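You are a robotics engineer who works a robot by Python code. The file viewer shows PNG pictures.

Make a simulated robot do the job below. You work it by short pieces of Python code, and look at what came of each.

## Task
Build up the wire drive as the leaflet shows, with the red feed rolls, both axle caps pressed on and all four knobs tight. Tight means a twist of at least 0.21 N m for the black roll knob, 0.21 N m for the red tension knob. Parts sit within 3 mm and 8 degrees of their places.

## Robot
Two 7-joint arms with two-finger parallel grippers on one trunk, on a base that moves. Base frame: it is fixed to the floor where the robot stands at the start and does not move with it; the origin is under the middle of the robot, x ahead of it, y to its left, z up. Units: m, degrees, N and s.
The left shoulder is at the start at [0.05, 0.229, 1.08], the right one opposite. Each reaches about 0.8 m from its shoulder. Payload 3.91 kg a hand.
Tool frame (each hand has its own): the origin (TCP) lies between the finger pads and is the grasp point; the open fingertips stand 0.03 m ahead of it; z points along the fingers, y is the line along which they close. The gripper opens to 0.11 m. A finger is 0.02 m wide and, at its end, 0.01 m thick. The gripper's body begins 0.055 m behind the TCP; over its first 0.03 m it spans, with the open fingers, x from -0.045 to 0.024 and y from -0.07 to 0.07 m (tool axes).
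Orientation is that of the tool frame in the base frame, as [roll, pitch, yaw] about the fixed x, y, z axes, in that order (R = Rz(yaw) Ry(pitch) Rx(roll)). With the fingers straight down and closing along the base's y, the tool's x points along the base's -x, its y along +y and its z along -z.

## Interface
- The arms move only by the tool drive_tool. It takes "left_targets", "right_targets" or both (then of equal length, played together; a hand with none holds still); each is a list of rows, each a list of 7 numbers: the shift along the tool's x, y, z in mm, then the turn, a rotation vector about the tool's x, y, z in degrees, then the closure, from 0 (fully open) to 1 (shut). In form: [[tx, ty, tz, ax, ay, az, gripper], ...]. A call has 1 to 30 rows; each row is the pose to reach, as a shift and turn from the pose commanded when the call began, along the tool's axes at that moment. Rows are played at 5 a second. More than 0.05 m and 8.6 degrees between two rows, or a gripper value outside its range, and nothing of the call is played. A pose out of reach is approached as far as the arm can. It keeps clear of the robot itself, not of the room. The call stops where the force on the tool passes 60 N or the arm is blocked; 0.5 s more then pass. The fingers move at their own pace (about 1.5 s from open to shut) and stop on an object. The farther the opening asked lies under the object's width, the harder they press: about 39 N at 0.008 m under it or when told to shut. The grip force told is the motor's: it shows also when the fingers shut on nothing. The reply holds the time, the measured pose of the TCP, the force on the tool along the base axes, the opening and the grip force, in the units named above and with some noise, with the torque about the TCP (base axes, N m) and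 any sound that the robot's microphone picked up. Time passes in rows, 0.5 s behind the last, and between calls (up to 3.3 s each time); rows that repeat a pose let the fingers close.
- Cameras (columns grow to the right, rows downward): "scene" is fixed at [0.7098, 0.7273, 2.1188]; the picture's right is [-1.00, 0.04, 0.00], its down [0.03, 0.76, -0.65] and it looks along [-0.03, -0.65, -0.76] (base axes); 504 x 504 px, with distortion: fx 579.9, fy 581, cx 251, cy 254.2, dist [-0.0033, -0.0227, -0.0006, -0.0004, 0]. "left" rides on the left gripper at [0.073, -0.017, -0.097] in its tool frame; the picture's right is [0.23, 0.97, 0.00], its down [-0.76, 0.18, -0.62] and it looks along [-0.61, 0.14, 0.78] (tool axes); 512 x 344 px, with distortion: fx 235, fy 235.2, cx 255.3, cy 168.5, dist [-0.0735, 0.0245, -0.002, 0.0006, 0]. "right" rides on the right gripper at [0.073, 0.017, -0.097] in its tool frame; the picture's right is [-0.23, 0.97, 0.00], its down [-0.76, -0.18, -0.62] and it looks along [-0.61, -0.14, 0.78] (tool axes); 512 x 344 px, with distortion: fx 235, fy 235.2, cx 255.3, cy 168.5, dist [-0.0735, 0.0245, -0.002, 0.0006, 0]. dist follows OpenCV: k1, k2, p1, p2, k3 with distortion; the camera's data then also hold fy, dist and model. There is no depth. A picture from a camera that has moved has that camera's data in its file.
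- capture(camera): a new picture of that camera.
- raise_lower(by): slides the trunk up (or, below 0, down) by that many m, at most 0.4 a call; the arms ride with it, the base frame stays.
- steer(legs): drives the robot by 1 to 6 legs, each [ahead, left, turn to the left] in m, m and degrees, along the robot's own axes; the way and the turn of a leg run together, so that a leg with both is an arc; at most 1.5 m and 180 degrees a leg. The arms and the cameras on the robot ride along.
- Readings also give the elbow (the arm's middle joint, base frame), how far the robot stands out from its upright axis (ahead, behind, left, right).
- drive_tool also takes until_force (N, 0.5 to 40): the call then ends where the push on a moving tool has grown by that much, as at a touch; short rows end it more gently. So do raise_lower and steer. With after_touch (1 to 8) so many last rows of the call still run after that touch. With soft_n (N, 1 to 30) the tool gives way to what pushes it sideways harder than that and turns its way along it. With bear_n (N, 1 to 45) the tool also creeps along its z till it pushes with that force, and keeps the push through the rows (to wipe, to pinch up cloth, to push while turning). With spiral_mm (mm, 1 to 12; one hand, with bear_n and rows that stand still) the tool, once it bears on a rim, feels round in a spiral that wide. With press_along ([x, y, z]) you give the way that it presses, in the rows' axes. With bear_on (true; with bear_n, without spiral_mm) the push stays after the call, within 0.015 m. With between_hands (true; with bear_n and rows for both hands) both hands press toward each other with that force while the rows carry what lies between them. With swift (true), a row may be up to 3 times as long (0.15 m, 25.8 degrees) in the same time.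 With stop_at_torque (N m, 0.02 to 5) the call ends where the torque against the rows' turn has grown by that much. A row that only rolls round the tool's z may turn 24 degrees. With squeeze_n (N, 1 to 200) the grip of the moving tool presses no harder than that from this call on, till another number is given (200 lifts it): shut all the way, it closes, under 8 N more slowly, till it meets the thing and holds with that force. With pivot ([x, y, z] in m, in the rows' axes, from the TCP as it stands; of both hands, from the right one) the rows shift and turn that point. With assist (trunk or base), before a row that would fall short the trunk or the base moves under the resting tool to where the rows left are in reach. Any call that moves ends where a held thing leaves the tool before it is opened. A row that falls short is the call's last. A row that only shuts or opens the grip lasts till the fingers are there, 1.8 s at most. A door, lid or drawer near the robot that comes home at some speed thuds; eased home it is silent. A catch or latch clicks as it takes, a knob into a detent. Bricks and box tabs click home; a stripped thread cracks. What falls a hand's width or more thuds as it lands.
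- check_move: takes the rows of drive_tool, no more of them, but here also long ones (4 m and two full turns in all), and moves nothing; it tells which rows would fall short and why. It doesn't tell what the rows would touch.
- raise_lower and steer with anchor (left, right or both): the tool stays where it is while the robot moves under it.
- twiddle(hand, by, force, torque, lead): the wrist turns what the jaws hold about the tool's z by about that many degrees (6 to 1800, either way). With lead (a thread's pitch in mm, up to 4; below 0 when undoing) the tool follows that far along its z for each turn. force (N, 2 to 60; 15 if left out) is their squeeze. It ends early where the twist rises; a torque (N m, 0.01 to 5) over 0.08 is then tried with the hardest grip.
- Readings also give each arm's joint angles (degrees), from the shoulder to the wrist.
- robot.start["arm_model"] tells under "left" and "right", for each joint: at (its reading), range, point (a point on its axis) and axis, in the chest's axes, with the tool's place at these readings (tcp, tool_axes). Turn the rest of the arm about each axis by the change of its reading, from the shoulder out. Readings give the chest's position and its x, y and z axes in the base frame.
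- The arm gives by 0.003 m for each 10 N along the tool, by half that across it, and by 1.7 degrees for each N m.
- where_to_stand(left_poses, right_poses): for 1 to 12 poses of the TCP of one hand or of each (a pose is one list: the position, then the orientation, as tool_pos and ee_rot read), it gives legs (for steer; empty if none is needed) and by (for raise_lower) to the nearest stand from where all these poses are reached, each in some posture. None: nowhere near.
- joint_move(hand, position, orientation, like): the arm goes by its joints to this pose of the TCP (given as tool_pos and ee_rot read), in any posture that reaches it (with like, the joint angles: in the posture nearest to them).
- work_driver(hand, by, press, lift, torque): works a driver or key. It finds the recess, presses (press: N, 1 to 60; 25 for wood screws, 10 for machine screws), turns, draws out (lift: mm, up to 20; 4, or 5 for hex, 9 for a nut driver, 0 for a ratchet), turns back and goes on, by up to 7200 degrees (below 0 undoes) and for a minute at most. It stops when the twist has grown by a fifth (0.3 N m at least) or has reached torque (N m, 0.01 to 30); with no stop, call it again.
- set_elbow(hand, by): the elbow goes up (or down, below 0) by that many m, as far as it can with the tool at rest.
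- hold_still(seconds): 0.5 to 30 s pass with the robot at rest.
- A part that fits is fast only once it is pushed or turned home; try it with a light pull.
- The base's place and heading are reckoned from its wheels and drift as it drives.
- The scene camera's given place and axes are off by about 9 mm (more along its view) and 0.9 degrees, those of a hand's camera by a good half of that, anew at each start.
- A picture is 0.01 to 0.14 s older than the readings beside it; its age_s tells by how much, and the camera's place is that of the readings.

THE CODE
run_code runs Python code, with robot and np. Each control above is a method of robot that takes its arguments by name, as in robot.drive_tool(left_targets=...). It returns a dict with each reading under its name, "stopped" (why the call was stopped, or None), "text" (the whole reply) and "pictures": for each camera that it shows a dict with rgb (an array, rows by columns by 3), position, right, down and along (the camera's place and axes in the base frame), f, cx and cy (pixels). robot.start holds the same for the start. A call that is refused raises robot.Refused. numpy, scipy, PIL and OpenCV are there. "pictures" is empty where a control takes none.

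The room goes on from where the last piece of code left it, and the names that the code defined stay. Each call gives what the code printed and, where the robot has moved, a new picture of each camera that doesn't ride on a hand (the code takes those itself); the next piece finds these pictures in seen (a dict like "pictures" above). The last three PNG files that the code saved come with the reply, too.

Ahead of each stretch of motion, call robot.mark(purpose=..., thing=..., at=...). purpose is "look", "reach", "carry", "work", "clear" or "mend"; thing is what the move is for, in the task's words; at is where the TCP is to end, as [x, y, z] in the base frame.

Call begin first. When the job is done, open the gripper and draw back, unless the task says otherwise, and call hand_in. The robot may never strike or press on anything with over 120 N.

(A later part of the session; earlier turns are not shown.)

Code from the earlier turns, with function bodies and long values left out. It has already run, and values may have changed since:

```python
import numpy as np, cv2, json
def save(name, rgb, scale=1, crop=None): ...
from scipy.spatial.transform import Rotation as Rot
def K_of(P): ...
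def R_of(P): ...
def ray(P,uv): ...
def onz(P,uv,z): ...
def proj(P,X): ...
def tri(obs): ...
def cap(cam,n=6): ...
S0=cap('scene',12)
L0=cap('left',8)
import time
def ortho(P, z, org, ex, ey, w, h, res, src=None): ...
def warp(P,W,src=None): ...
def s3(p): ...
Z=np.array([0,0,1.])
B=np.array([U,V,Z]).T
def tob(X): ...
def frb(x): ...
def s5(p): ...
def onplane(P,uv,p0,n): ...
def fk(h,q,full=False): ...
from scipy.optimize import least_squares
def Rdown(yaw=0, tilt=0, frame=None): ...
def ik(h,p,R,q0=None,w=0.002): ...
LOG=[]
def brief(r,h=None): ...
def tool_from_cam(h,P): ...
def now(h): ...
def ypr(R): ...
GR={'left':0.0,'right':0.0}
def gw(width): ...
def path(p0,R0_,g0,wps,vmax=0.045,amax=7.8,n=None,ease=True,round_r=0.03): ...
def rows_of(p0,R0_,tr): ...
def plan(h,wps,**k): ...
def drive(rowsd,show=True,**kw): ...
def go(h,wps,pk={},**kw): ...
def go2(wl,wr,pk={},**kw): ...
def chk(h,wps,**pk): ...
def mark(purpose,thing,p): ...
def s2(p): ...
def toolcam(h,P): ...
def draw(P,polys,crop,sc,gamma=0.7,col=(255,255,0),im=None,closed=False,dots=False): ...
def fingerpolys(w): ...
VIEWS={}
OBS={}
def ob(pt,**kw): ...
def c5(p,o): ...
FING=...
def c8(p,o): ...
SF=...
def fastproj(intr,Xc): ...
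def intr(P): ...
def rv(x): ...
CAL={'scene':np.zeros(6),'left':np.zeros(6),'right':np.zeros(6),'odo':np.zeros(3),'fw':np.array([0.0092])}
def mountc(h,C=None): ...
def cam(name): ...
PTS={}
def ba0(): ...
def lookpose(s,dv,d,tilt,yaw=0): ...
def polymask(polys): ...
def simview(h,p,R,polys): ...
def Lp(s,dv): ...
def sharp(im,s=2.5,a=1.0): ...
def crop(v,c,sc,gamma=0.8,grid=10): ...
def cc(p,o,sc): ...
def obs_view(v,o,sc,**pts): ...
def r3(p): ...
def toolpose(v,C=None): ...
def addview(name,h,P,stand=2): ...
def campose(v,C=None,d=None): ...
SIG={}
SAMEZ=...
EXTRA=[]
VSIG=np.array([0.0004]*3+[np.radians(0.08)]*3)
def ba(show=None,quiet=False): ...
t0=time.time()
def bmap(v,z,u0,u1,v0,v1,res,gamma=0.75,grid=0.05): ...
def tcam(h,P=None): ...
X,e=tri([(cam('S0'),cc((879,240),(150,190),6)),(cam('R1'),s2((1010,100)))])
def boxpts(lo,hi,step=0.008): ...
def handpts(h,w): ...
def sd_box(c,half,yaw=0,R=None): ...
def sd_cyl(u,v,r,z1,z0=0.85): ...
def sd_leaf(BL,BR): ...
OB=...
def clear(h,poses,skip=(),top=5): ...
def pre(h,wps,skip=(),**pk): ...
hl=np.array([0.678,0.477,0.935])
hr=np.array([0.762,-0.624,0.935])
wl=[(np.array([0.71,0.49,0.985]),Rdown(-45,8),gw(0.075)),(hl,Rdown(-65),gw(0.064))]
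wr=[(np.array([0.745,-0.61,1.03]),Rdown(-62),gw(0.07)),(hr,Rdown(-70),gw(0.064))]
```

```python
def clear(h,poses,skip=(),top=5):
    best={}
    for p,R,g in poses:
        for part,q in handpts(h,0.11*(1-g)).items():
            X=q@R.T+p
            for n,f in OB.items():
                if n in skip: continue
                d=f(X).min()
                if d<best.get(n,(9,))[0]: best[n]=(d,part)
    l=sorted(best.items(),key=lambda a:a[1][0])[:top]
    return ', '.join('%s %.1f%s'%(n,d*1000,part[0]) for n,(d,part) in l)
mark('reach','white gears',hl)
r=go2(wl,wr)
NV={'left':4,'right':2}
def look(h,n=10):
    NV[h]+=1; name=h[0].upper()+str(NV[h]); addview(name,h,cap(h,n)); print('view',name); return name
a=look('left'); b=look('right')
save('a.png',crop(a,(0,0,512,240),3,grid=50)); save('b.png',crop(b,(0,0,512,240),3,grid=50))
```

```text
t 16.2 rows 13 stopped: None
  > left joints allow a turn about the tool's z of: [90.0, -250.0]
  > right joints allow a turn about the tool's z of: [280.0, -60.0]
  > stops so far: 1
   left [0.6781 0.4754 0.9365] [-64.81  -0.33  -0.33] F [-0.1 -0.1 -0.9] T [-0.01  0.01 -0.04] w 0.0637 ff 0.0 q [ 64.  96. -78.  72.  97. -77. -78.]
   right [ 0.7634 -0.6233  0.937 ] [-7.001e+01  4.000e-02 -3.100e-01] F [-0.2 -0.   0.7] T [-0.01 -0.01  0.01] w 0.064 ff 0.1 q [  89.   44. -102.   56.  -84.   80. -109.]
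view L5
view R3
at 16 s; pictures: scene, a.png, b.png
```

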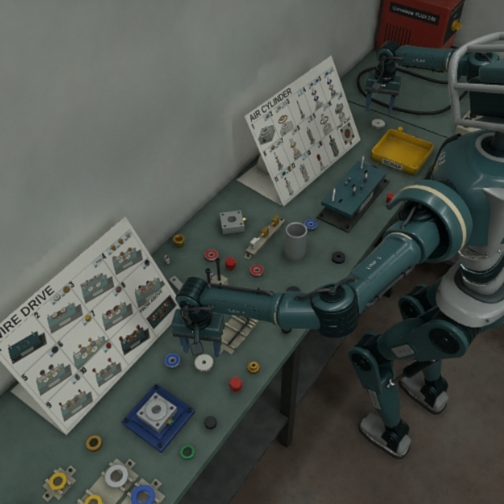

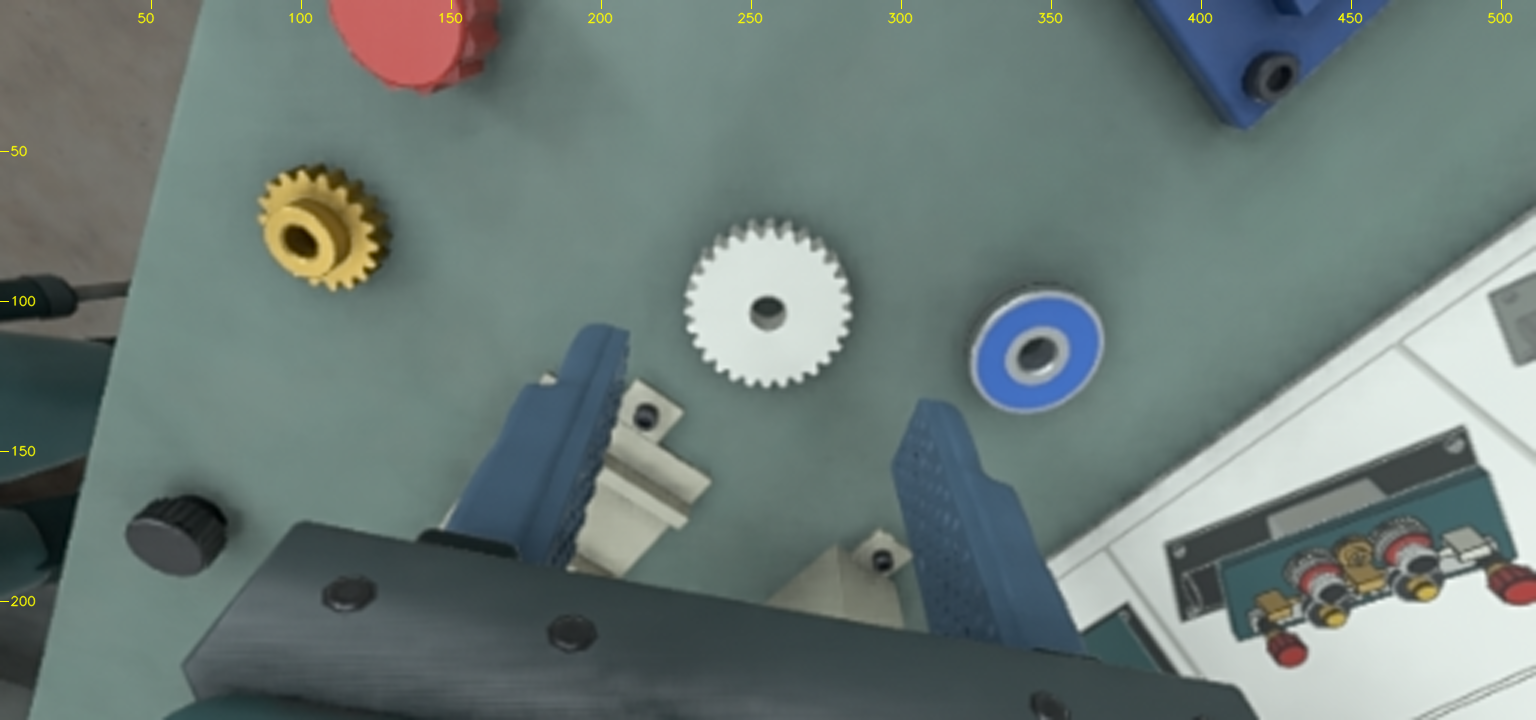

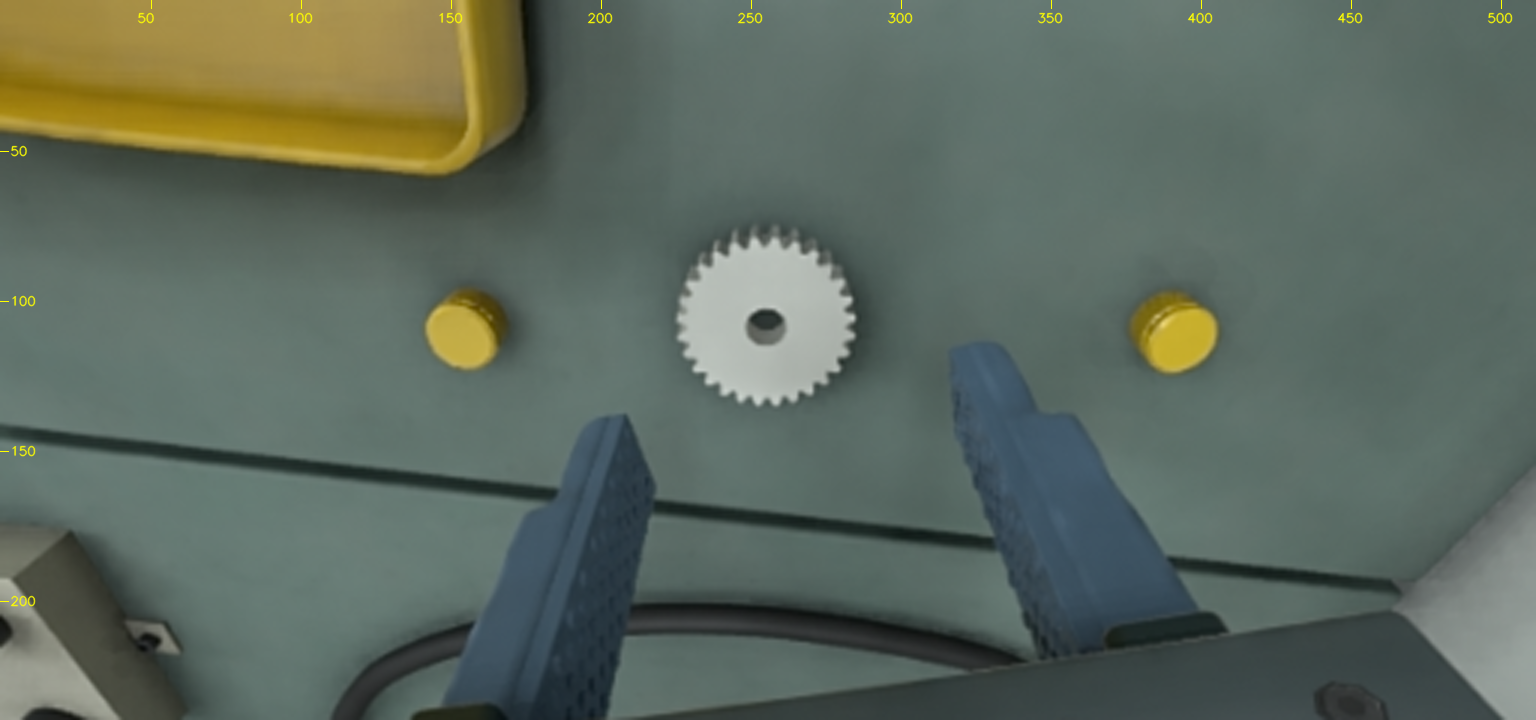

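```python
from scipy.ndimage import map_coordinates, gaussian_filter
def samp(Q,X,ch=None):
    uv=fastproj(intr(Q),(np.asarray(X)-Q['position'])@R_of(Q)); im=Q['rgbf']
    out=np.stack([map_coordinates(im[...,c],[uv[...,1],uv[...,0]],order=3,mode='nearest') for c in range(3)],-1)
    return out
def Qof(v): return cam(v) if isinstance(v,str) else v
def edge_pts(Q,c,r,arcs=None,win=0.0015,sign=0,w=None,n=72):
    """radial edge search on a horizontal circle. angles in deg relative to the direction toward the camera"""
    c=np.array(c,float); a0=np.arctan2(Q['position'][1]-c[1],Q['position'][0]-c[0])
    arcs=arcs or [(-180,180)]
    A=np.concatenate([np.arange(a,b,360/n) for a,b in arcs]); A=np.radians(A)+a0
    t=np.linspace(-win-0.0006,win+0.0006,61)
    X=c+(r+t)[None,:,None]*np.stack([np.cos(A),np.sin(A),0*A],-1)[:,None,:]
    I=samp(Q,X); G=np.gradient(gaussian_filter(I,(0,1.5,0)),axis=1)
    if w is not None: g=G@np.array(w,float)
    elif sign: g=G.sum(-1)*sign
    else: g=np.linalg.norm(G,axis=-1)
    ok=np.abs(t)<=win; g2=np.where(ok[None],g,-1e9); i=g2.argmax(1); k=np.arange(len(A))
    y0,y1,y2=g[k,i-1],g[k,i],g[k,i+1]; den=y0-2*y1+y2; off=np.where(den<-1e-9,0.5*(y0-y2)/np.minimum(den,-1e-9),0).clip(-1,1)
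    rr=r+t[i]+off*(t[1]-t[0])
    return c[:2]+rr[:,None]*np.c_[np.cos(A),np.sin(A)],np.maximum(y1,0)
def fitc(v,c,r,arcs=None,win=0.0015,sign=0,w=None,fixr=False,it=3):
    Q=Qof(v); c=np.array(c,float)
    for j in range(it):
        E,st=edge_pts(Q,c,r,arcs,win if j==0 else min(win,0.0009),sign,w); wt=np.sqrt(np.clip(st/np.median(st),0,1))
        r0=r
        s=least_squares(lambda x:(np.linalg.norm(E-x[:2],axis=1)-(r0 if fixr else x[2]))*wt*1000,np.r_[c[:2],r],loss='cauchy',f_scale=0.2,x_scale=0.001)
        c[:2]=s.x[:2]; r=r0 if fixr else s.x[2]
    return c,r,float(np.median(np.abs(s.fun)))
def circ(c,r,n=60):
    a=np.linspace(0,2*np.pi,n+1); return np.array(c)+r*np.c_[np.cos(a),np.sin(a),0*a]
def topview(v,c,half,res=None,polys=(),gamma=0.8,size=500,yaw=0):
    """bench-aligned rectified view (u up, v left) about c at its height, with overlays projected into that plane"""
    Q=Qof(v); res=res or 2*half/size; src=np.clip((Q['rgbf']/255)**gamma*255,0,255).astype(np.float32)
    eu=rv([0,0,np.radians(yaw)])@np.array([1.,0,0]); ev=np.cross(Z,eu); org=np.array(c)+half*eu+half*ev
    im=np.clip(ortho(Q,c[2],org,-ev,-eu,2*half+res/2,2*half+res/2,res,src),0,255).astype(np.uint8)
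    for pl in polys:
        pl=np.atleast_2d(pl); d=pl-Q['position']; X=Q['position']+d*((c[2]-Q['position'][2])/d[:,2])[:,None]
        p=np.c_[(org-X)@ev,(org-X)@eu]/res
        if len(p)==1: cv2.drawMarker(im,tuple(np.round(p[0]).astype(int).tolist()),(255,0,255),cv2.MARKER_CROSS,12,1)
        else: cv2.polylines(im,[(p*16).astype(np.int32)],False,(255,0,255),1,cv2.LINE_AA,4)
    return im
def teeth(v,c,r,N,arcs=((60,300),),dr=0.0005):
    Q=Qof(v); c=np.array(c,float); a0=np.arctan2(Q['position'][1]-c[1],Q['position'][0]-c[0])
    A=np.radians(np.concatenate([np.arange(a,b,0.5) for a,b in arcs]))+a0
    I=np.mean([samp(Q,c+(r+d)*np.c_[np.cos(A),np.sin(A),0*A]).sum(-1) for d in (-dr,0,dr)],0)
    I=I-gaussian_filter(I,360/N/0.5/2,mode='reflect')
    z=np.mean(I*np.exp(1j*N*A)); return np.degrees(np.angle(z))/N%(360/N),abs(z)
ims=[]
for v,px in (('L5',(768,313)),('R3',(766,326))):
    c=onz(cam(v),cc(px,(0,0),3),0.859); c,r_,e=fitc(v,c,0.005,sign=1); print(v,c.round(4),round(r_,5),e,[(N,round(teeth(v,c,0.0228,N)[1],1)) for N in (28,29,30,31,32)])
    ims.append(topview(v,c,0.03,polys=[circ(c,r_),circ(c,0.024),c],size=750))
    ob('gearA' if v=='L5' else 'gearB',**{v:proj(cam(v),c)})
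save('a.png',np.hstack(ims))
save('b.png',np.hstack([crop('S0',(160,340,270,400),7),crop('S1',(330,100,440,160),7)]))
save('c.png',np.vstack([np.hstack([crop('L5',(175,95,235,165),9),crop('L5',(275,120,335,190),9)]),np.hstack([crop('R3',(175,120,235,190),9),crop('R3',(295,95,355,165),9)])]))
```

```text
L5 [0.6766 0.476  0.859 ] 0.00503 0.03749821067117199 [(28, np.float64(59.1)), (29, np.float64(21.8)), (30, np.float64(13.8)), (31, np.float64(2.0)), (32, np.float64(6.0))]
R3 [ 0.7572 -0.6252  0.859 ] 0.00513 0.04011857709147162 [(28, np.float64(57.6)), (29, np.float64(25.5)), (30, np.float64(6.8)), (31, np.float64(3.7)), (32, np.float64(5.2))]
at 16 s; pictures: a.png, b.png, c.png
```

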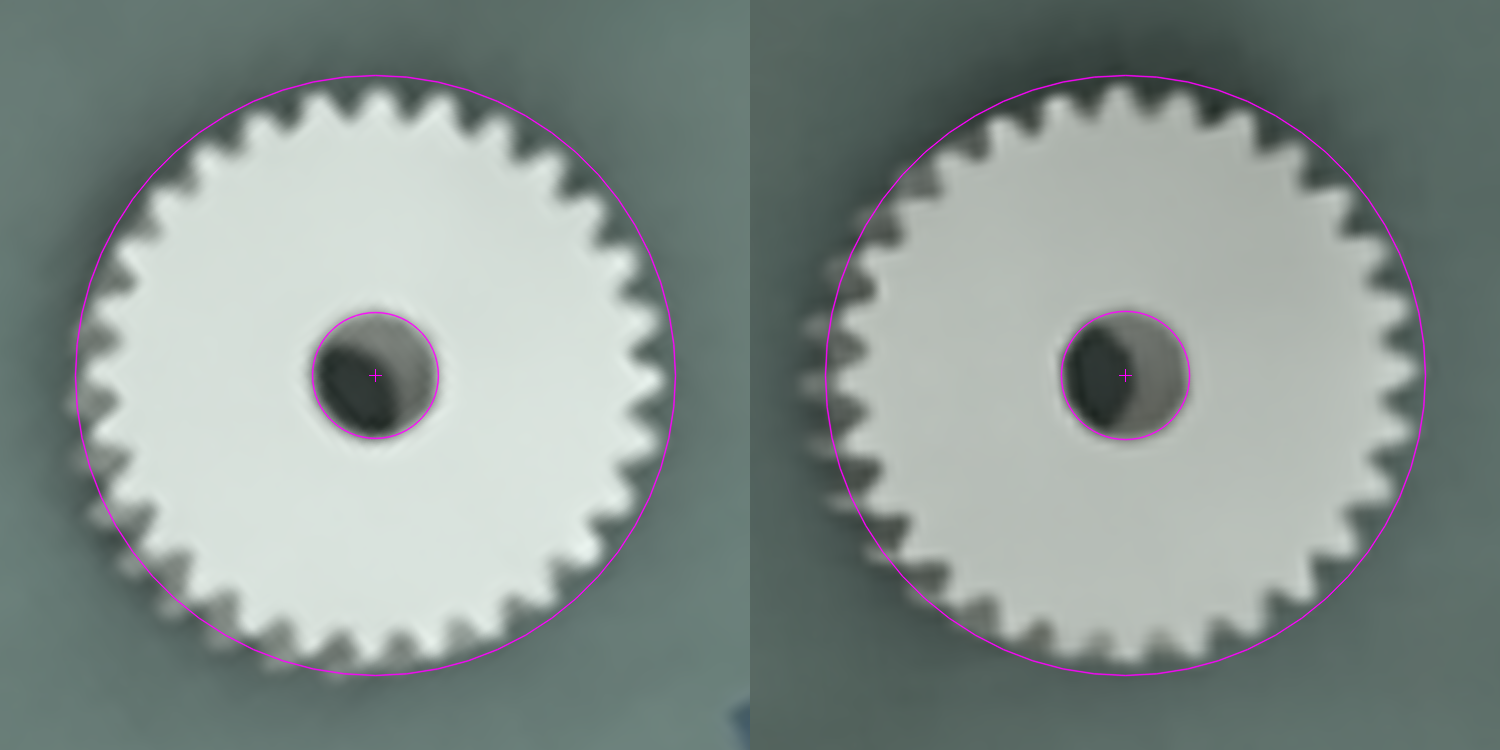

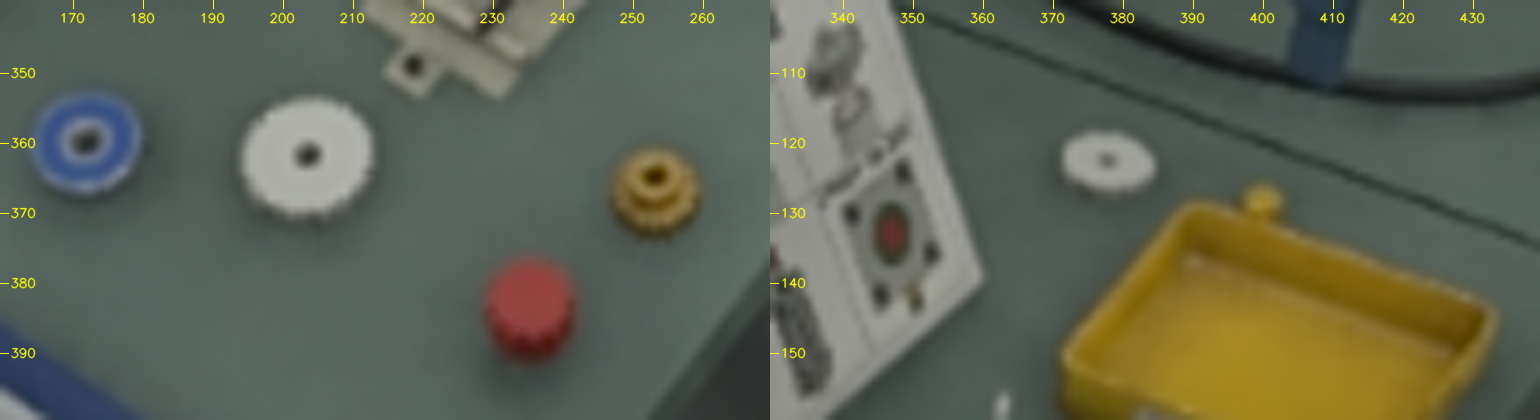

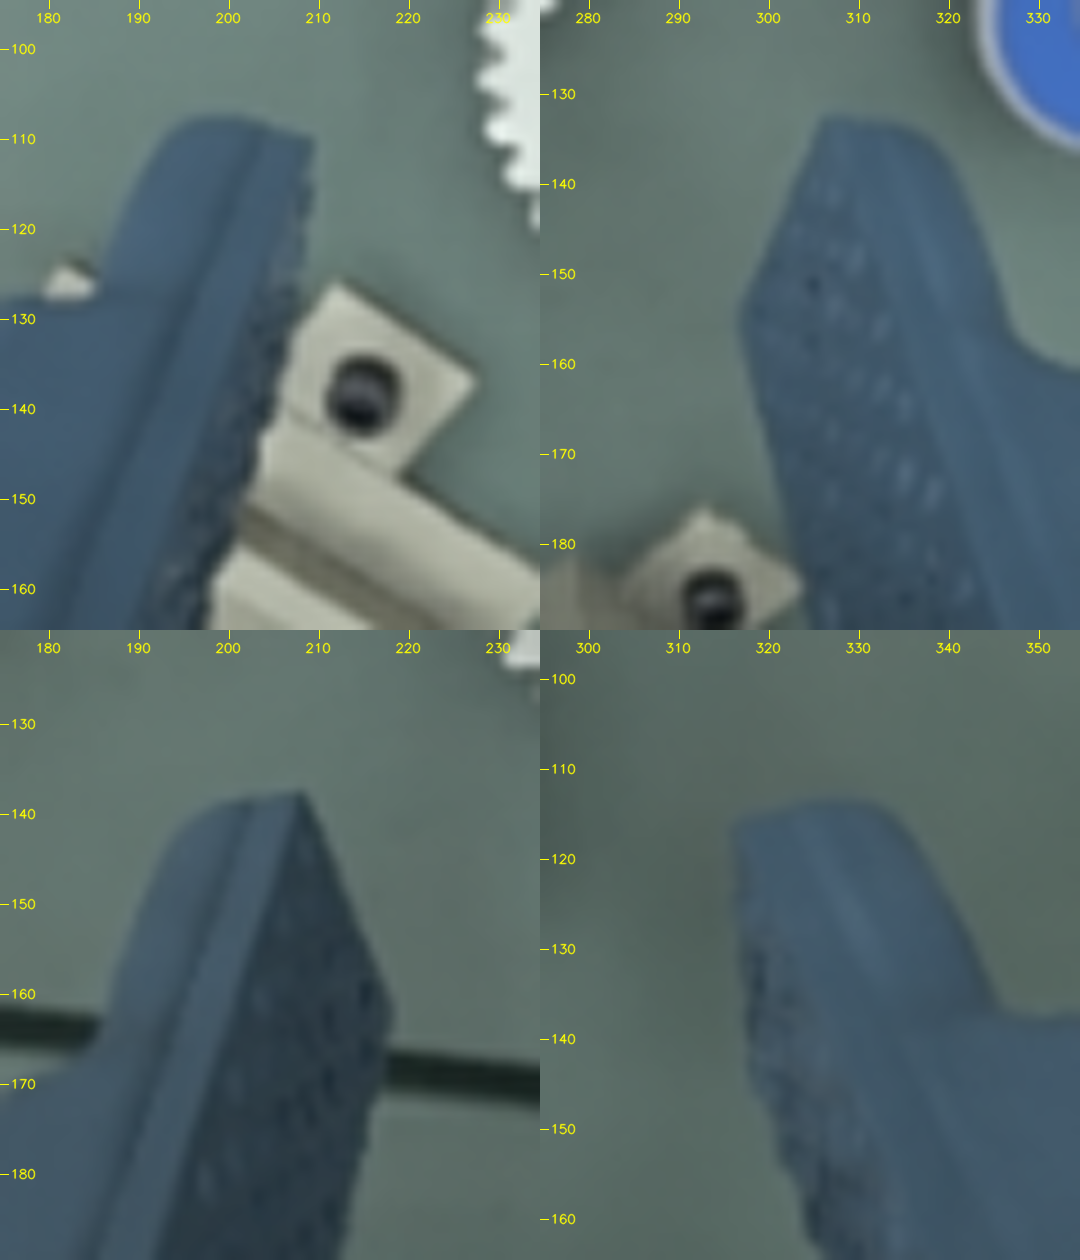

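```python
FING['left']+=[((1,-1),cc((316,138),(175,95),9),0.0638),((1,1),cc((282,115),(275,120),9),0.0638),((-1,1),cc((199,318),(275,120),9),0.0638)]
FING['right']+=[((1,-1),cc((303,160),(175,120),9),0.064),((-1,-1),cc((394,385),(175,120),9),0.064),((1,1),cc((189,192),(295,95),9),0.064)]
obs_view('S0',(160,340),7,gearA=(308,155),blueB=(87,141),pinion=(655,175),keyL=(414,65))
obs_view('S0',(330,100),7,gearB=(1108-770,160),capA=(1263-770,198))
obs_view('S0',(150,190),6,blockL=(221,847),bkA=(819,820))
obs_view('L5',(0,0),3,keyL=(646,418),blockL=(884,562),leafX=(1400,343)); OBS.pop('leafX')
for n,v,px,z,r_,kw in [('blueB','L5',(1037,351),0.859,0.0195,dict(arcs=[(80,280)],sign=-1)),('pinion','L5',(299,241),0.864,0.004,dict(sign=1)),('bkA','L5',(168,543),0.865,0.012,dict(arcs=[(80,280)],sign=1)),
    ('capA','R3',(462,336),0.864,0.0085,dict(arcs=[(60,300)],sign=-1)),('capB','R3',(1180,338),0.864,0.0085,dict(arcs=[(60,300)],sign=-1))]:
    c=onz(cam(v),cc(px,(0,0),3),z); c,r_,e=fitc(v,c,r_,**kw); print(n,c.round(4),round(r_,5),round(e,3)); ob(n,**{v:proj(cam(v),c)}); SIG[(n,v)]=0.3
    ims.append(topview(v,c,0.025,polys=[circ(c,r_),c],size=300))
save('a.png',np.hstack(ims[-5:]))
SIG[('gearA','L5')]=SIG[('gearB','R3')]=0.25
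del OBS['lf22']; del OBS['armAfar']['R0']; del OBS['armBfar']['L2']
SAMEZ+=[('gearA','gearB'),('blueA','blueB'),('blockL','blockR'),('blockL','keyL'),('blockL','rackL'),('prollA','prollB')]
ba(show=['gearA','gearB','pinion','bkA','capA','capB','blueB','leafBR','shL','shR','slotC','keyL'])
```

```text
blueB [0.7442 0.5152 0.859 ] 0.01883 0.045
pinion [0.568  0.4172 0.864 ] 0.00443 0.12
bkA [0.5619 0.2787 0.865 ] 0.01415 0.14
capA [ 0.6794 -0.6351  0.864 ] 0.00891 0.113
capB [ 0.8626 -0.6123  0.864 ] 0.00883 0.101
rms 0.57 max 5.9
scene [ 25.9 -12.9 -11.3] [ 0.28 -0.57  0.86] +- [4.9 2.8 4.7] [0.17 0.17 0.1 ]
left [  3.2  -0.3 -10. ] [ 0.38 -0.1  -0.76] +- [0.6 0.5 0.5] [0.2  0.15 0.08]
right [ 1.2 -3.7  4.9] [-0.03 -0.47 -0.43] +- [0.4 0.3 0.4] [0.12 0.1  0.09]
odo [ 0.0053 -0.0004 -0.0112] [ 0.0002 -0.0003 -0.0017] [0.0095]
bkA [0.5624 0.28   0.8654] [0.8 1.1 1.1] {'L0': [-3.0, 0.0]}
pinion [0.5682 0.4172 0.8637] [0.7 0.8 1.2] 
leafBR [0.8212 0.3756 0.8523] [1.2 1.2 1.3] 
shL [ 0.6339 -0.1989  0.9434] [1.  0.8 1.6] 
shR [ 0.633  -0.2709  0.9434] [1.  0.8 1.6] 
slotC [ 0.6536 -0.2351  0.9094] [1.  0.8 1.2] 
capA [ 0.6783 -0.6367  0.8609] [0.9 1.  1.8] 
capB [ 0.8648 -0.6134  0.8609] [1.4 0.9 1.8] 
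    lf19 {'L4': [1.4, 0.2]}
gearA [0.6773 0.4755 0.8567] [1.  1.2 3.4] 
gearB [ 0.7574 -0.6262  0.8567] [0.5 1.6 3.4] 
blueB [0.7444 0.5154 0.8586] [0.9 0.6 1.2] 
keyL [0.67   0.4238 0.8536] [0.7 1.  1.3]
at 16 s; pictures: a.png
```

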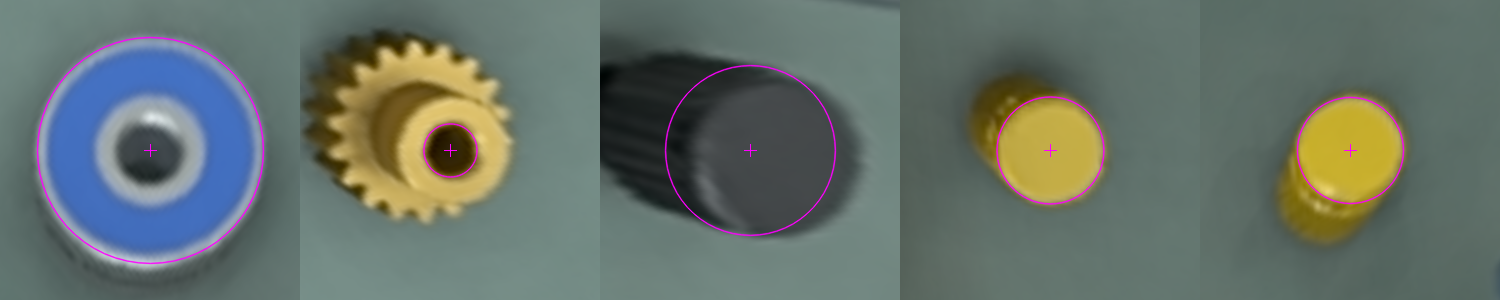

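```python
del OBS['bkA']['L0']
c,r_,e=fitc('L5',[0.5619,0.2747,0.865],0.014,arcs=[(80,280)],sign=1,win=0.002); print(c,r_,e); ob('bkA',L5=proj(cam('L5'),c))
gA=onz(cam('L5'),OBS['gearA']['L5'],0.859); gB=onz(cam('R3'),OBS['gearB']['R3'],0.859); print(gA,gB)
pl_=np.r_[gA[:2],0.884]; pr_=np.r_[gB[:2],0.884]
mark('reach','white gears',pl_)
r=go2([(pl_+[0,0,0.02],Rdown(-65),None),(pl_,None,None)],[(pr_+[0,0,0.02],Rdown(-70),None),(pr_,None,None)],pk=dict(vmax=0.02))
a=look('left'); b=look('right')
ims=[]
for v,g,n in ((a,gA,'gearA'),(b,gB,'gearB')):
    c,r_,e=fitc(v,g,0.005,sign=1,win=0.002); print(v,c.round(4),round(r_,5),e); ob(n,**{v:proj(cam(v),c)}); SIG[(n,v)]=0.25
    ims.append(topview(v,c,0.045,polys=[circ(c,r_),circ(c,0.0235),c],size=600))
save('a.png',np.hstack(ims)); save('b.png',np.vstack([crop(a,(0,0,512,220),2,grid=50),crop(b,(0,0,512,220),2,grid=50)]))
```

```text
[0.56101683 0.27422335 0.865     ] 0.013375354787161241 0.13492495763800327
[0.67670871 0.47621249 0.859     ] [ 0.75734664 -0.62522016  0.859     ]
t 17.7 rows 5 stopped: None
  > left joints allow a turn about the tool's z of: [90.0, -250.0]
  > right joints allow a turn about the tool's z of: [280.0, -60.0]
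  > stops so far: 1
   left [0.6762 0.478  0.8818] [-6.533e+01  4.000e-02  2.500e-01] F [-0.6 -0.6  0.4] T [0.01 0.02 0.03] w 0.0637 ff 0.1 q [ 59.  93. -84.  70. 101. -67. -80.]
   right [ 0.7572 -0.6249  0.883 ] [-70.05  -0.13   0.4 ] F [-0.5  0.1  0.1] T [ 0.03 -0.02  0.01] w 0.064 ff 0.0 q [  84.   43. -102.   54.  -84.   74. -110.]
view L6
view R4
L6 [0.6754 0.4783 0.859 ] 0.00507 0.03975328470192599
R4 [ 0.7572 -0.624   0.859 ] 0.00515 0.04825202804504185
at 18 s; pictures: scene, a.png, b.png
```

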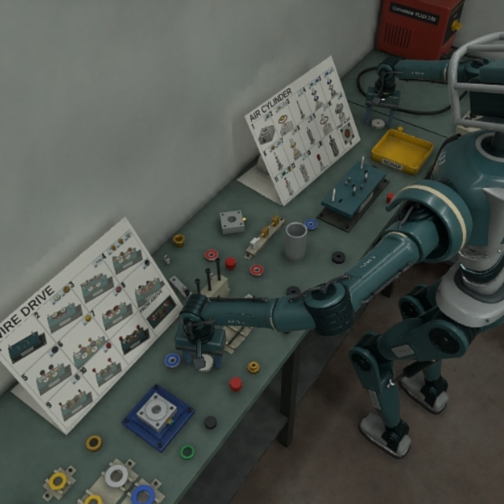

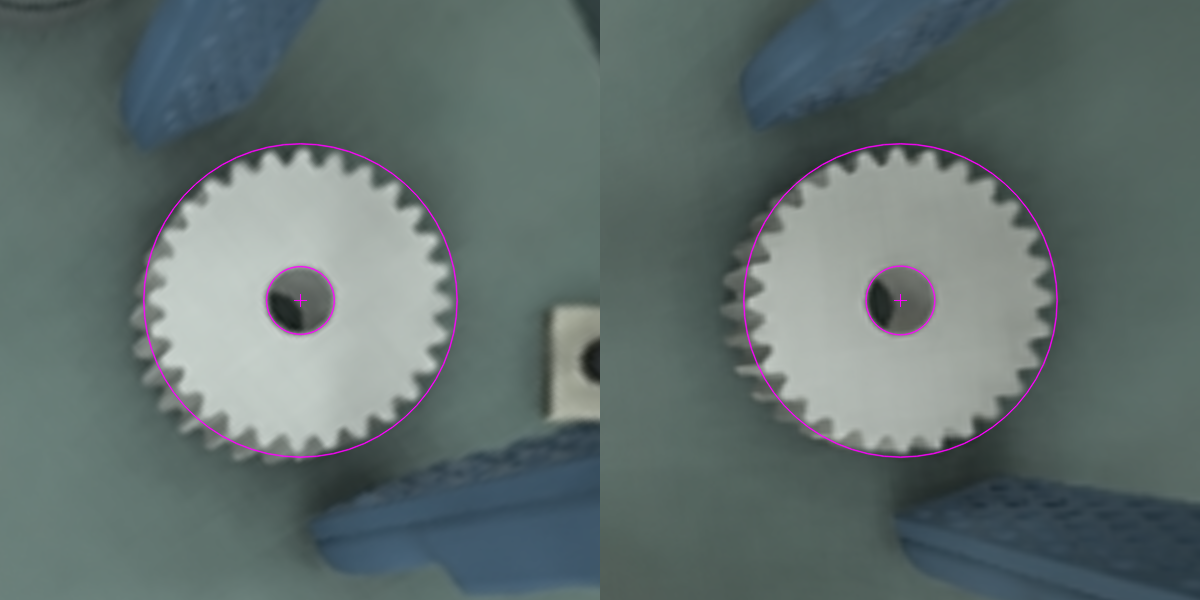

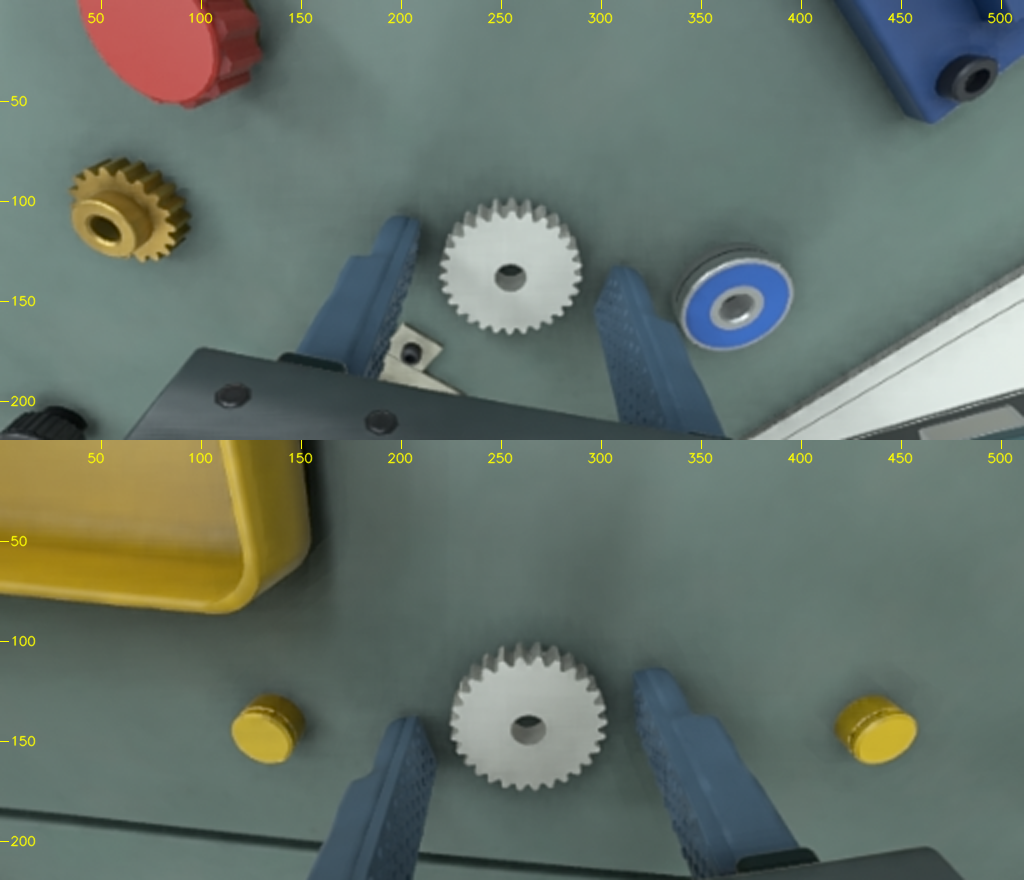

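```python
for h,v in (('left','L6'),('right','R4')):
    print(h,VIEWS[v]['p'].round(5),ypr(VIEWS[v]['R']))
    for i in range(3):
        rr_=robot.capture(camera=h); P=rr_['pictures'][h]; p,R=tool_from_cam(h,P); print('  ',p.round(5),ypr(R),P['age_s'],rr_['text'],rr_['taken'] if i==0 else '')
    print('  reading',tob(r[h+'_tool_pos']).round(4),ypr(B.T@Rot.from_euler('xyz',r[h+'_ee_rot'],degrees=True).as_matrix()))
    t,Rt=fk(h,r[h+'_joint angles']); Cx=np.array(r['chest axes']).T
    print('  fk',tob(Cx@t+r['chest position']).round(4),ypr(B.T@Cx@Rt))
print([ (tob(x['chest position']).round(4),x['trunk travel left (down, up)'],x['chest axes'][2]) for x in LOG])
for v,g in (('L6',gA),('R4',gB)):
    h=VIEWS[v]['h']; addview('tmp',h,cap(h)); c,r_,e=fitc('tmp',g,0.005,sign=1,win=0.002); print(c.round(4),r_, proj(cam('tmp'),c), OBS['gearA' if h=='left' else 'gearB'][v])
```

```text
left [0.67618 0.47805 0.88183] [-6.533e+01  4.000e-02  2.500e-01]
   [0.67618 0.47805 0.88183] [-6.533e+01  4.000e-02  2.500e-01] 0.037 taken 
   [0.67618 0.47805 0.88183] [-6.533e+01  4.000e-02  2.500e-01] 0.037 taken 
   [0.67618 0.47805 0.88183] [-6.533e+01  4.000e-02  2.500e-01] 0.037 taken 
  reading [0.6757 0.4781 0.8821] [-65.3   0.1   0.3]
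  fk [0.6755 0.4783 0.8824] [-65.35   0.14   0.31]
right [ 0.75721 -0.62495  0.88302] [-70.05  -0.13   0.4 ]
   [ 0.75721 -0.62495  0.88302] [-70.05  -0.13   0.4 ] 0.034 taken 
   [ 0.75721 -0.62495  0.88302] [-70.05  -0.13   0.4 ] 0.034 taken 
   [ 0.75721 -0.62495  0.88302] [-70.05  -0.13   0.4 ] 0.034 taken 
  reading [ 0.7572 -0.6243  0.8828] [-70.   -0.1   0.4]
  fk [ 0.757  -0.624   0.8826] [-7.004e+01 -4.000e-02  4.600e-01]
[(array([ 0.2605, -0.1358,  1.1811]), [-0.399, 0.104], [0.0001, -0.0001, 1.0]), (array([ 0.2604, -0.1358,  1.1811]), [-0.402, 0.101], [-0.0001, 0.0, 1.0]), (array([ 0.2604, -0.1343,  1.1828]), [-0.402, 0.101], [0.0001, -0.0001, 1.0]), (array([ 0.2603, -0.1343,  1.1828]), [-0.402, 0.101], [0.0, 0.0001, 1.0])]
[0.6754 0.4783 0.859 ] 0.0050753870651611115 [254.79297117 138.62770572] [254.79285379 138.62595804]
[ 0.7572 -0.624   0.859 ] 0.005150595694988382 [263.74026608 144.77075978] [263.73694976 144.76495731]
at 18 s; pictures: none, as the robot has not moved
```

```python
HIST=[]
CMD={h:now(h) for h in ('left','right')}
def orth(R):
    u_,s_,vt_=np.linalg.svd(R); return u_@vt_
def meas(h,r=None):
    p,R=now(h)
    if r is not None:
        p2=tob(r[h+'_tool_pos']); R2=B.T@Rot.from_euler('xyz',r[h+'_ee_rot'],degrees=True).as_matrix()
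        return p,R,p2,R2
    return p,R
def drive(rowsd,show=True,**kw):
    args={h+'_targets':r for h,r in rowsd.items()}
    r=robot.drive_tool(**args,**kw); LOG.append(r)
    if show:
        print('t',r['clock'],'rows',len(list(rowsd.values())[0]),'stopped:',r['stopped'])
        known=('clock','left_','right_','trunk','robot x','stands','chest','left joints allow','right joints allow','stops so far','stopped')
        for l in r['text'].split('\n'):
            if not l.startswith(known): print('  >',l)
    for h,rw in rowsd.items():
        GR[h]=rw[-1][6]
        p,R,p2,R2=meas(h,r); pc,Rc=CMD[h]
        pc=pc+Rc@np.array(rw[-1][:3])/1000; Rc=Rc@Rot.from_rotvec(rw[-1][3:6],degrees=True).as_matrix()
        ep=(p-pc)*1000; er=Rot.from_matrix(R@Rc.T).as_rotvec(degrees=True)
        HIST.append(dict(h=h,p=p,R=R,p2=p2,R2=R2,pc=pc,Rc=Rc,chest=tob(r['chest position']),t=r['clock']))
        if r['stopped'] or np.linalg.norm(ep)>3 or any(k in kw for k in ('bear_n','soft_n')): CMD[h]=(p,R)
        else: CMD[h]=(pc+0.4*ep/1000,rv(np.radians(er*0.4))@Rc)
        if show: print('  ',h,p.round(4),'ypr %.2f %.2f %.2f'%tuple(ypr(R)),'err',ep.round(1),er.round(2),'F',np.round(tob(r[h+'_wrist_force']),1),'T',np.round(tob(r[h+'_torque']),2),'w',r[h+'_grip_width'],'ff',r[h+'_finger_force'],'q',np.round(r[h+'_joint angles']).astype(int))
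    return r
def build(h,segs):
    """segs: list of dict(wps=..., **path kwargs) or ('grip',g) or ('wait',n); starts from the estimated commanded pose"""
    p0,R0_=CMD[h]; p,R,g=p0,R0_,GR[h]; tr=[]
    for s in segs:
        if isinstance(s,tuple) and s[0]=='grip': g=s[1]; tr.append((p,R,g))
        elif isinstance(s,tuple) and s[0]=='wait': tr+=[(p,R,g)]*s[1]
        else:
            s=dict(s) if isinstance(s,dict) else dict(wps=s); wps=s.pop('wps'); t=path(p,R,g,wps,**s); tr+=t; p,R,g=t[-1]
    return tr
def pre(h,segs,skip=(),top=4):
    tr=build(h,segs); rw=rows_of(*CMD[h],tr)
    t=robot.check_move(**{h+'_targets':rw})['text'] if len(rw)<=30 else 'too many rows'
    dense=list(tr)+[((a[0]+b[0])/2,orth(a[1]+b[1]),(a[2]+b[2])/2) for a,b in zip(tr[:-1],tr[1:])]
    print(h,len(rw),'rows;',t,'; clearance:',clear(h,dense,skip,top)); return 'every row' in t
def run(left=None,right=None,**kw):
    trs={h:build(h,s) for h,s in (('left',left),('right',right)) if s is not None}
    n=max(len(t) for t in trs.values())
    return drive({h:rows_of(*CMD[h],t+[t[-1]]*(n-len(t))) for h,t in trs.items()},**kw)
pL=CMD['left'][0]; shL=PTS['shL'].copy()
tgt=np.r_[shL[:2],1.045]
sl=[dict(wps=[(pL+[-0.0005,0,0.001],None,gw(0.05))],n=2,ease=False),('grip',1.0),[(pL+[0,0,0.10],Rdown(-65),None),(np.array([0.65,0.36,1.04]),None,None),(tgt,Rdown(-70),None)]]
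pR=CMD['right'][0]
sr=[dict(wps=[(pR+[0,0.0007,0.0],None,gw(0.05))],n=2,ease=False),('grip',1.0)]
if pre('left',sl,skip=('gearA',)):
    mark('carry','white gear',tgt)
    r=run(sl,sr,squeeze_n=30)
    a=look('left'); b=look('right')
    save('a.png',crop(a,(0,0,512,240),3,grid=50)); save('b.png',crop(b,(150,80,400,220),4,grid=50))
```

```text
left 23 rows; every row is in reach ; clearance: keytab 19.8f, blueB 20.4f, bolt3 23.2b, keyrack 31.9f
t 23.3 rows 23 stopped: None
   left [ 0.6384 -0.2004  1.0462] ypr -69.56 0.15 -0.03 err [ 4.5 -1.5  1.2] [-0.15 -0.02  0.44] F [-0.8  0.3 -0.4] T [ 0.01 -0.02  0.05] w 0.0418 ff 25.6 q [ 90  17 -80 105  92 -99  29]
   right [ 0.7583 -0.6249  0.8833] ypr -70.03 -0.10 0.32 err [ 1.1 -0.7  0.3] [-0.05  0.07  0.02] F [0.3 0.2 0.1] T [-0.    0.02  0.01] w 0.0417 ff 26.1 q [  84   43 -104   54  -83   73 -110]
view L7
view R5
at 23 s; pictures: scene, a.png, b.png
```

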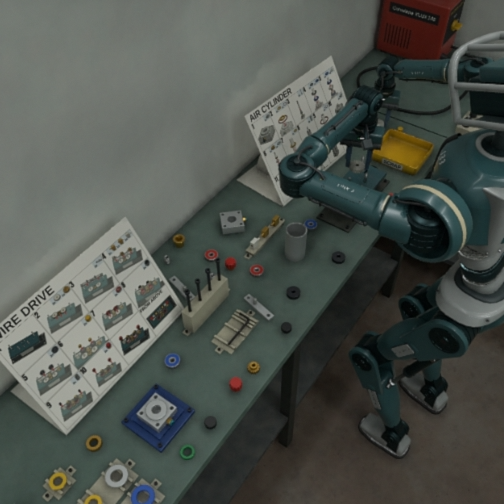

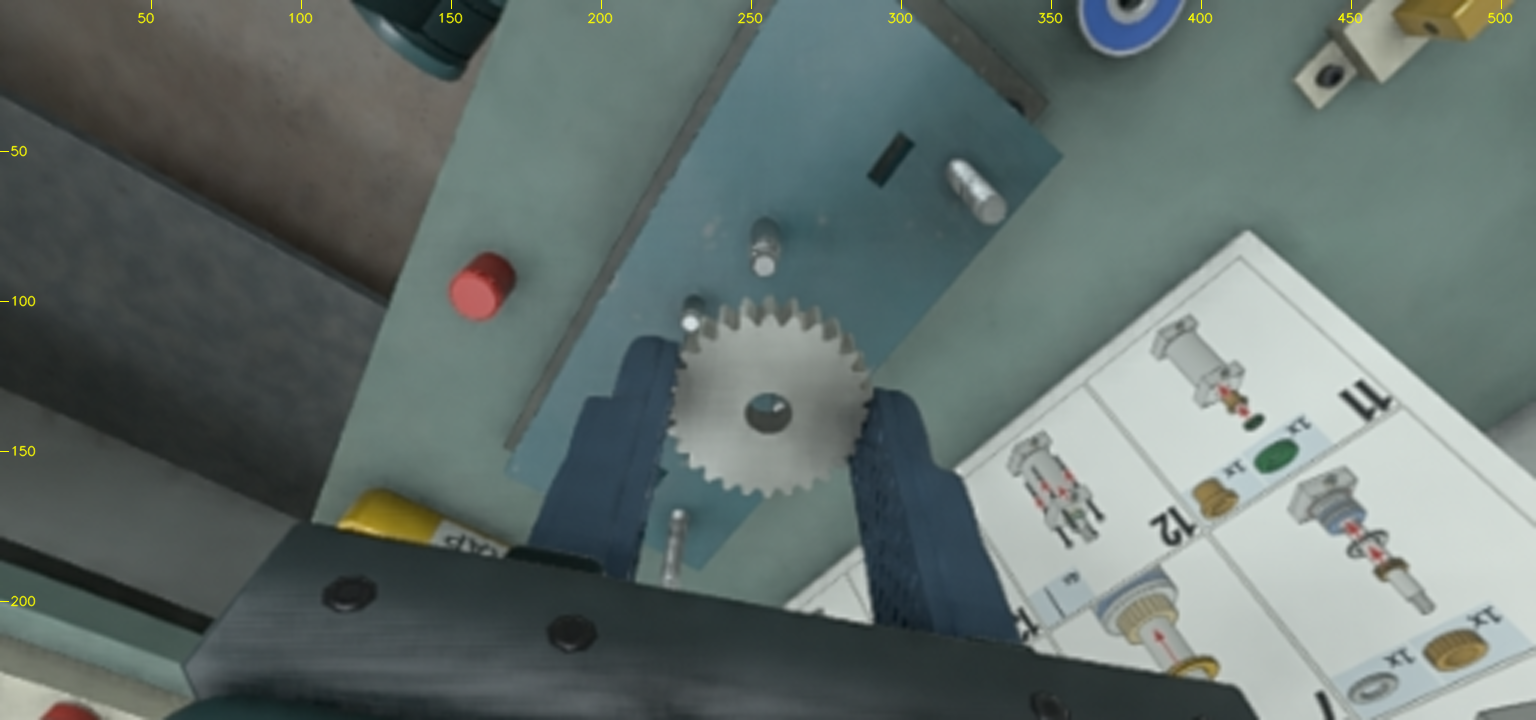

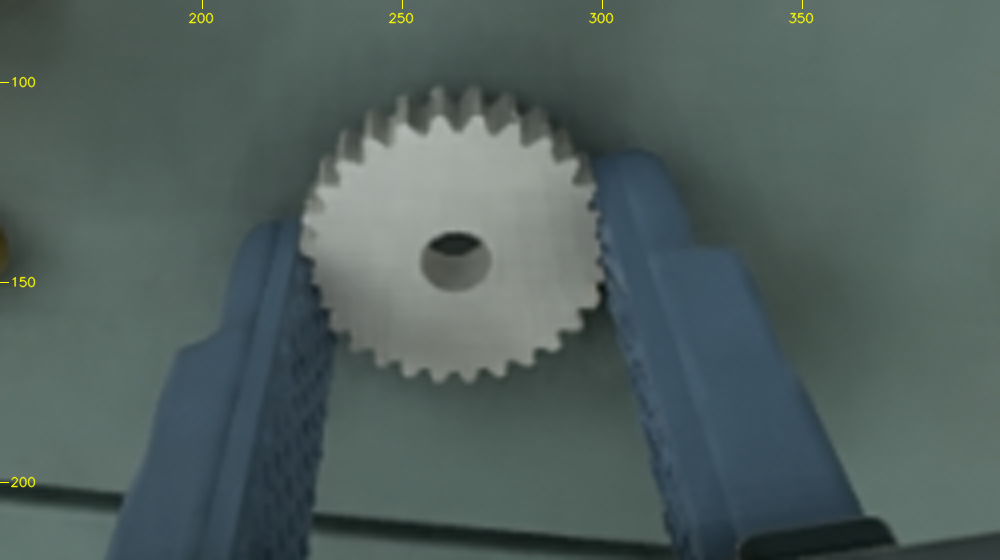

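```python
save('a.png',crop('L7',(205,30,365,200),7))
for n,v,c0,r_,kw in [('blueB','L6',PTS['blueB'],0.0188,dict(arcs=[(80,280)],sign=-1,win=0.003)),('pinion','L6',PTS['pinion'],0.0044,dict(sign=1,win=0.003)),
    ('capA','R4',PTS['capA'],0.009,dict(arcs=[(60,300)],sign=-1,win=0.003)),('capB','R4',PTS['capB'],0.009,dict(arcs=[(60,300)],sign=-1,win=0.003))]:
    c,r_,e=fitc(v,c0,r_,**kw); print(n,c.round(4),round(r_,5),round(e,3)); ob(n,**{v:proj(cam(v),c)}); SIG[(n,v)]=0.3
    ims.append(topview(v,c,0.025,polys=[circ(c,r_),c],size=370))
save('b.png',np.hstack(ims[-4:]))
for v in ('L5','L6'):
    c=PTS['pinion'].copy(); c[2]=0.858
    print([(N,round(float(teeth(v,c,0.015,N,arcs=((-100,100),))[1]),1)) for N in range(16,23)])
save('c.png',np.hstack([crop('L5',(400,5,450,45),8),crop('L6',(460,20,510,60),8),crop('L6',(185,155,235,195),8)]))
```

```text
blueB [0.7428 0.5168 0.8586] 0.01874 0.05
pinion [0.5676 0.4186 0.8637] 0.00426 0.059
capA [ 0.6787 -0.6353  0.8609] 0.00892 0.055
capB [ 0.8643 -0.6126  0.8609] 0.00894 0.092
[(16, 12.9), (17, 39.1), (18, 12.9), (19, 41.6), (20, 57.2), (21, 23.5), (22, 11.0)]
[(16, 13.1), (17, 11.0), (18, 12.6), (19, 18.9), (20, 10.5), (21, 11.5), (22, 13.7)]
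at 23 s; pictures: a.png, b.png, c.png
```

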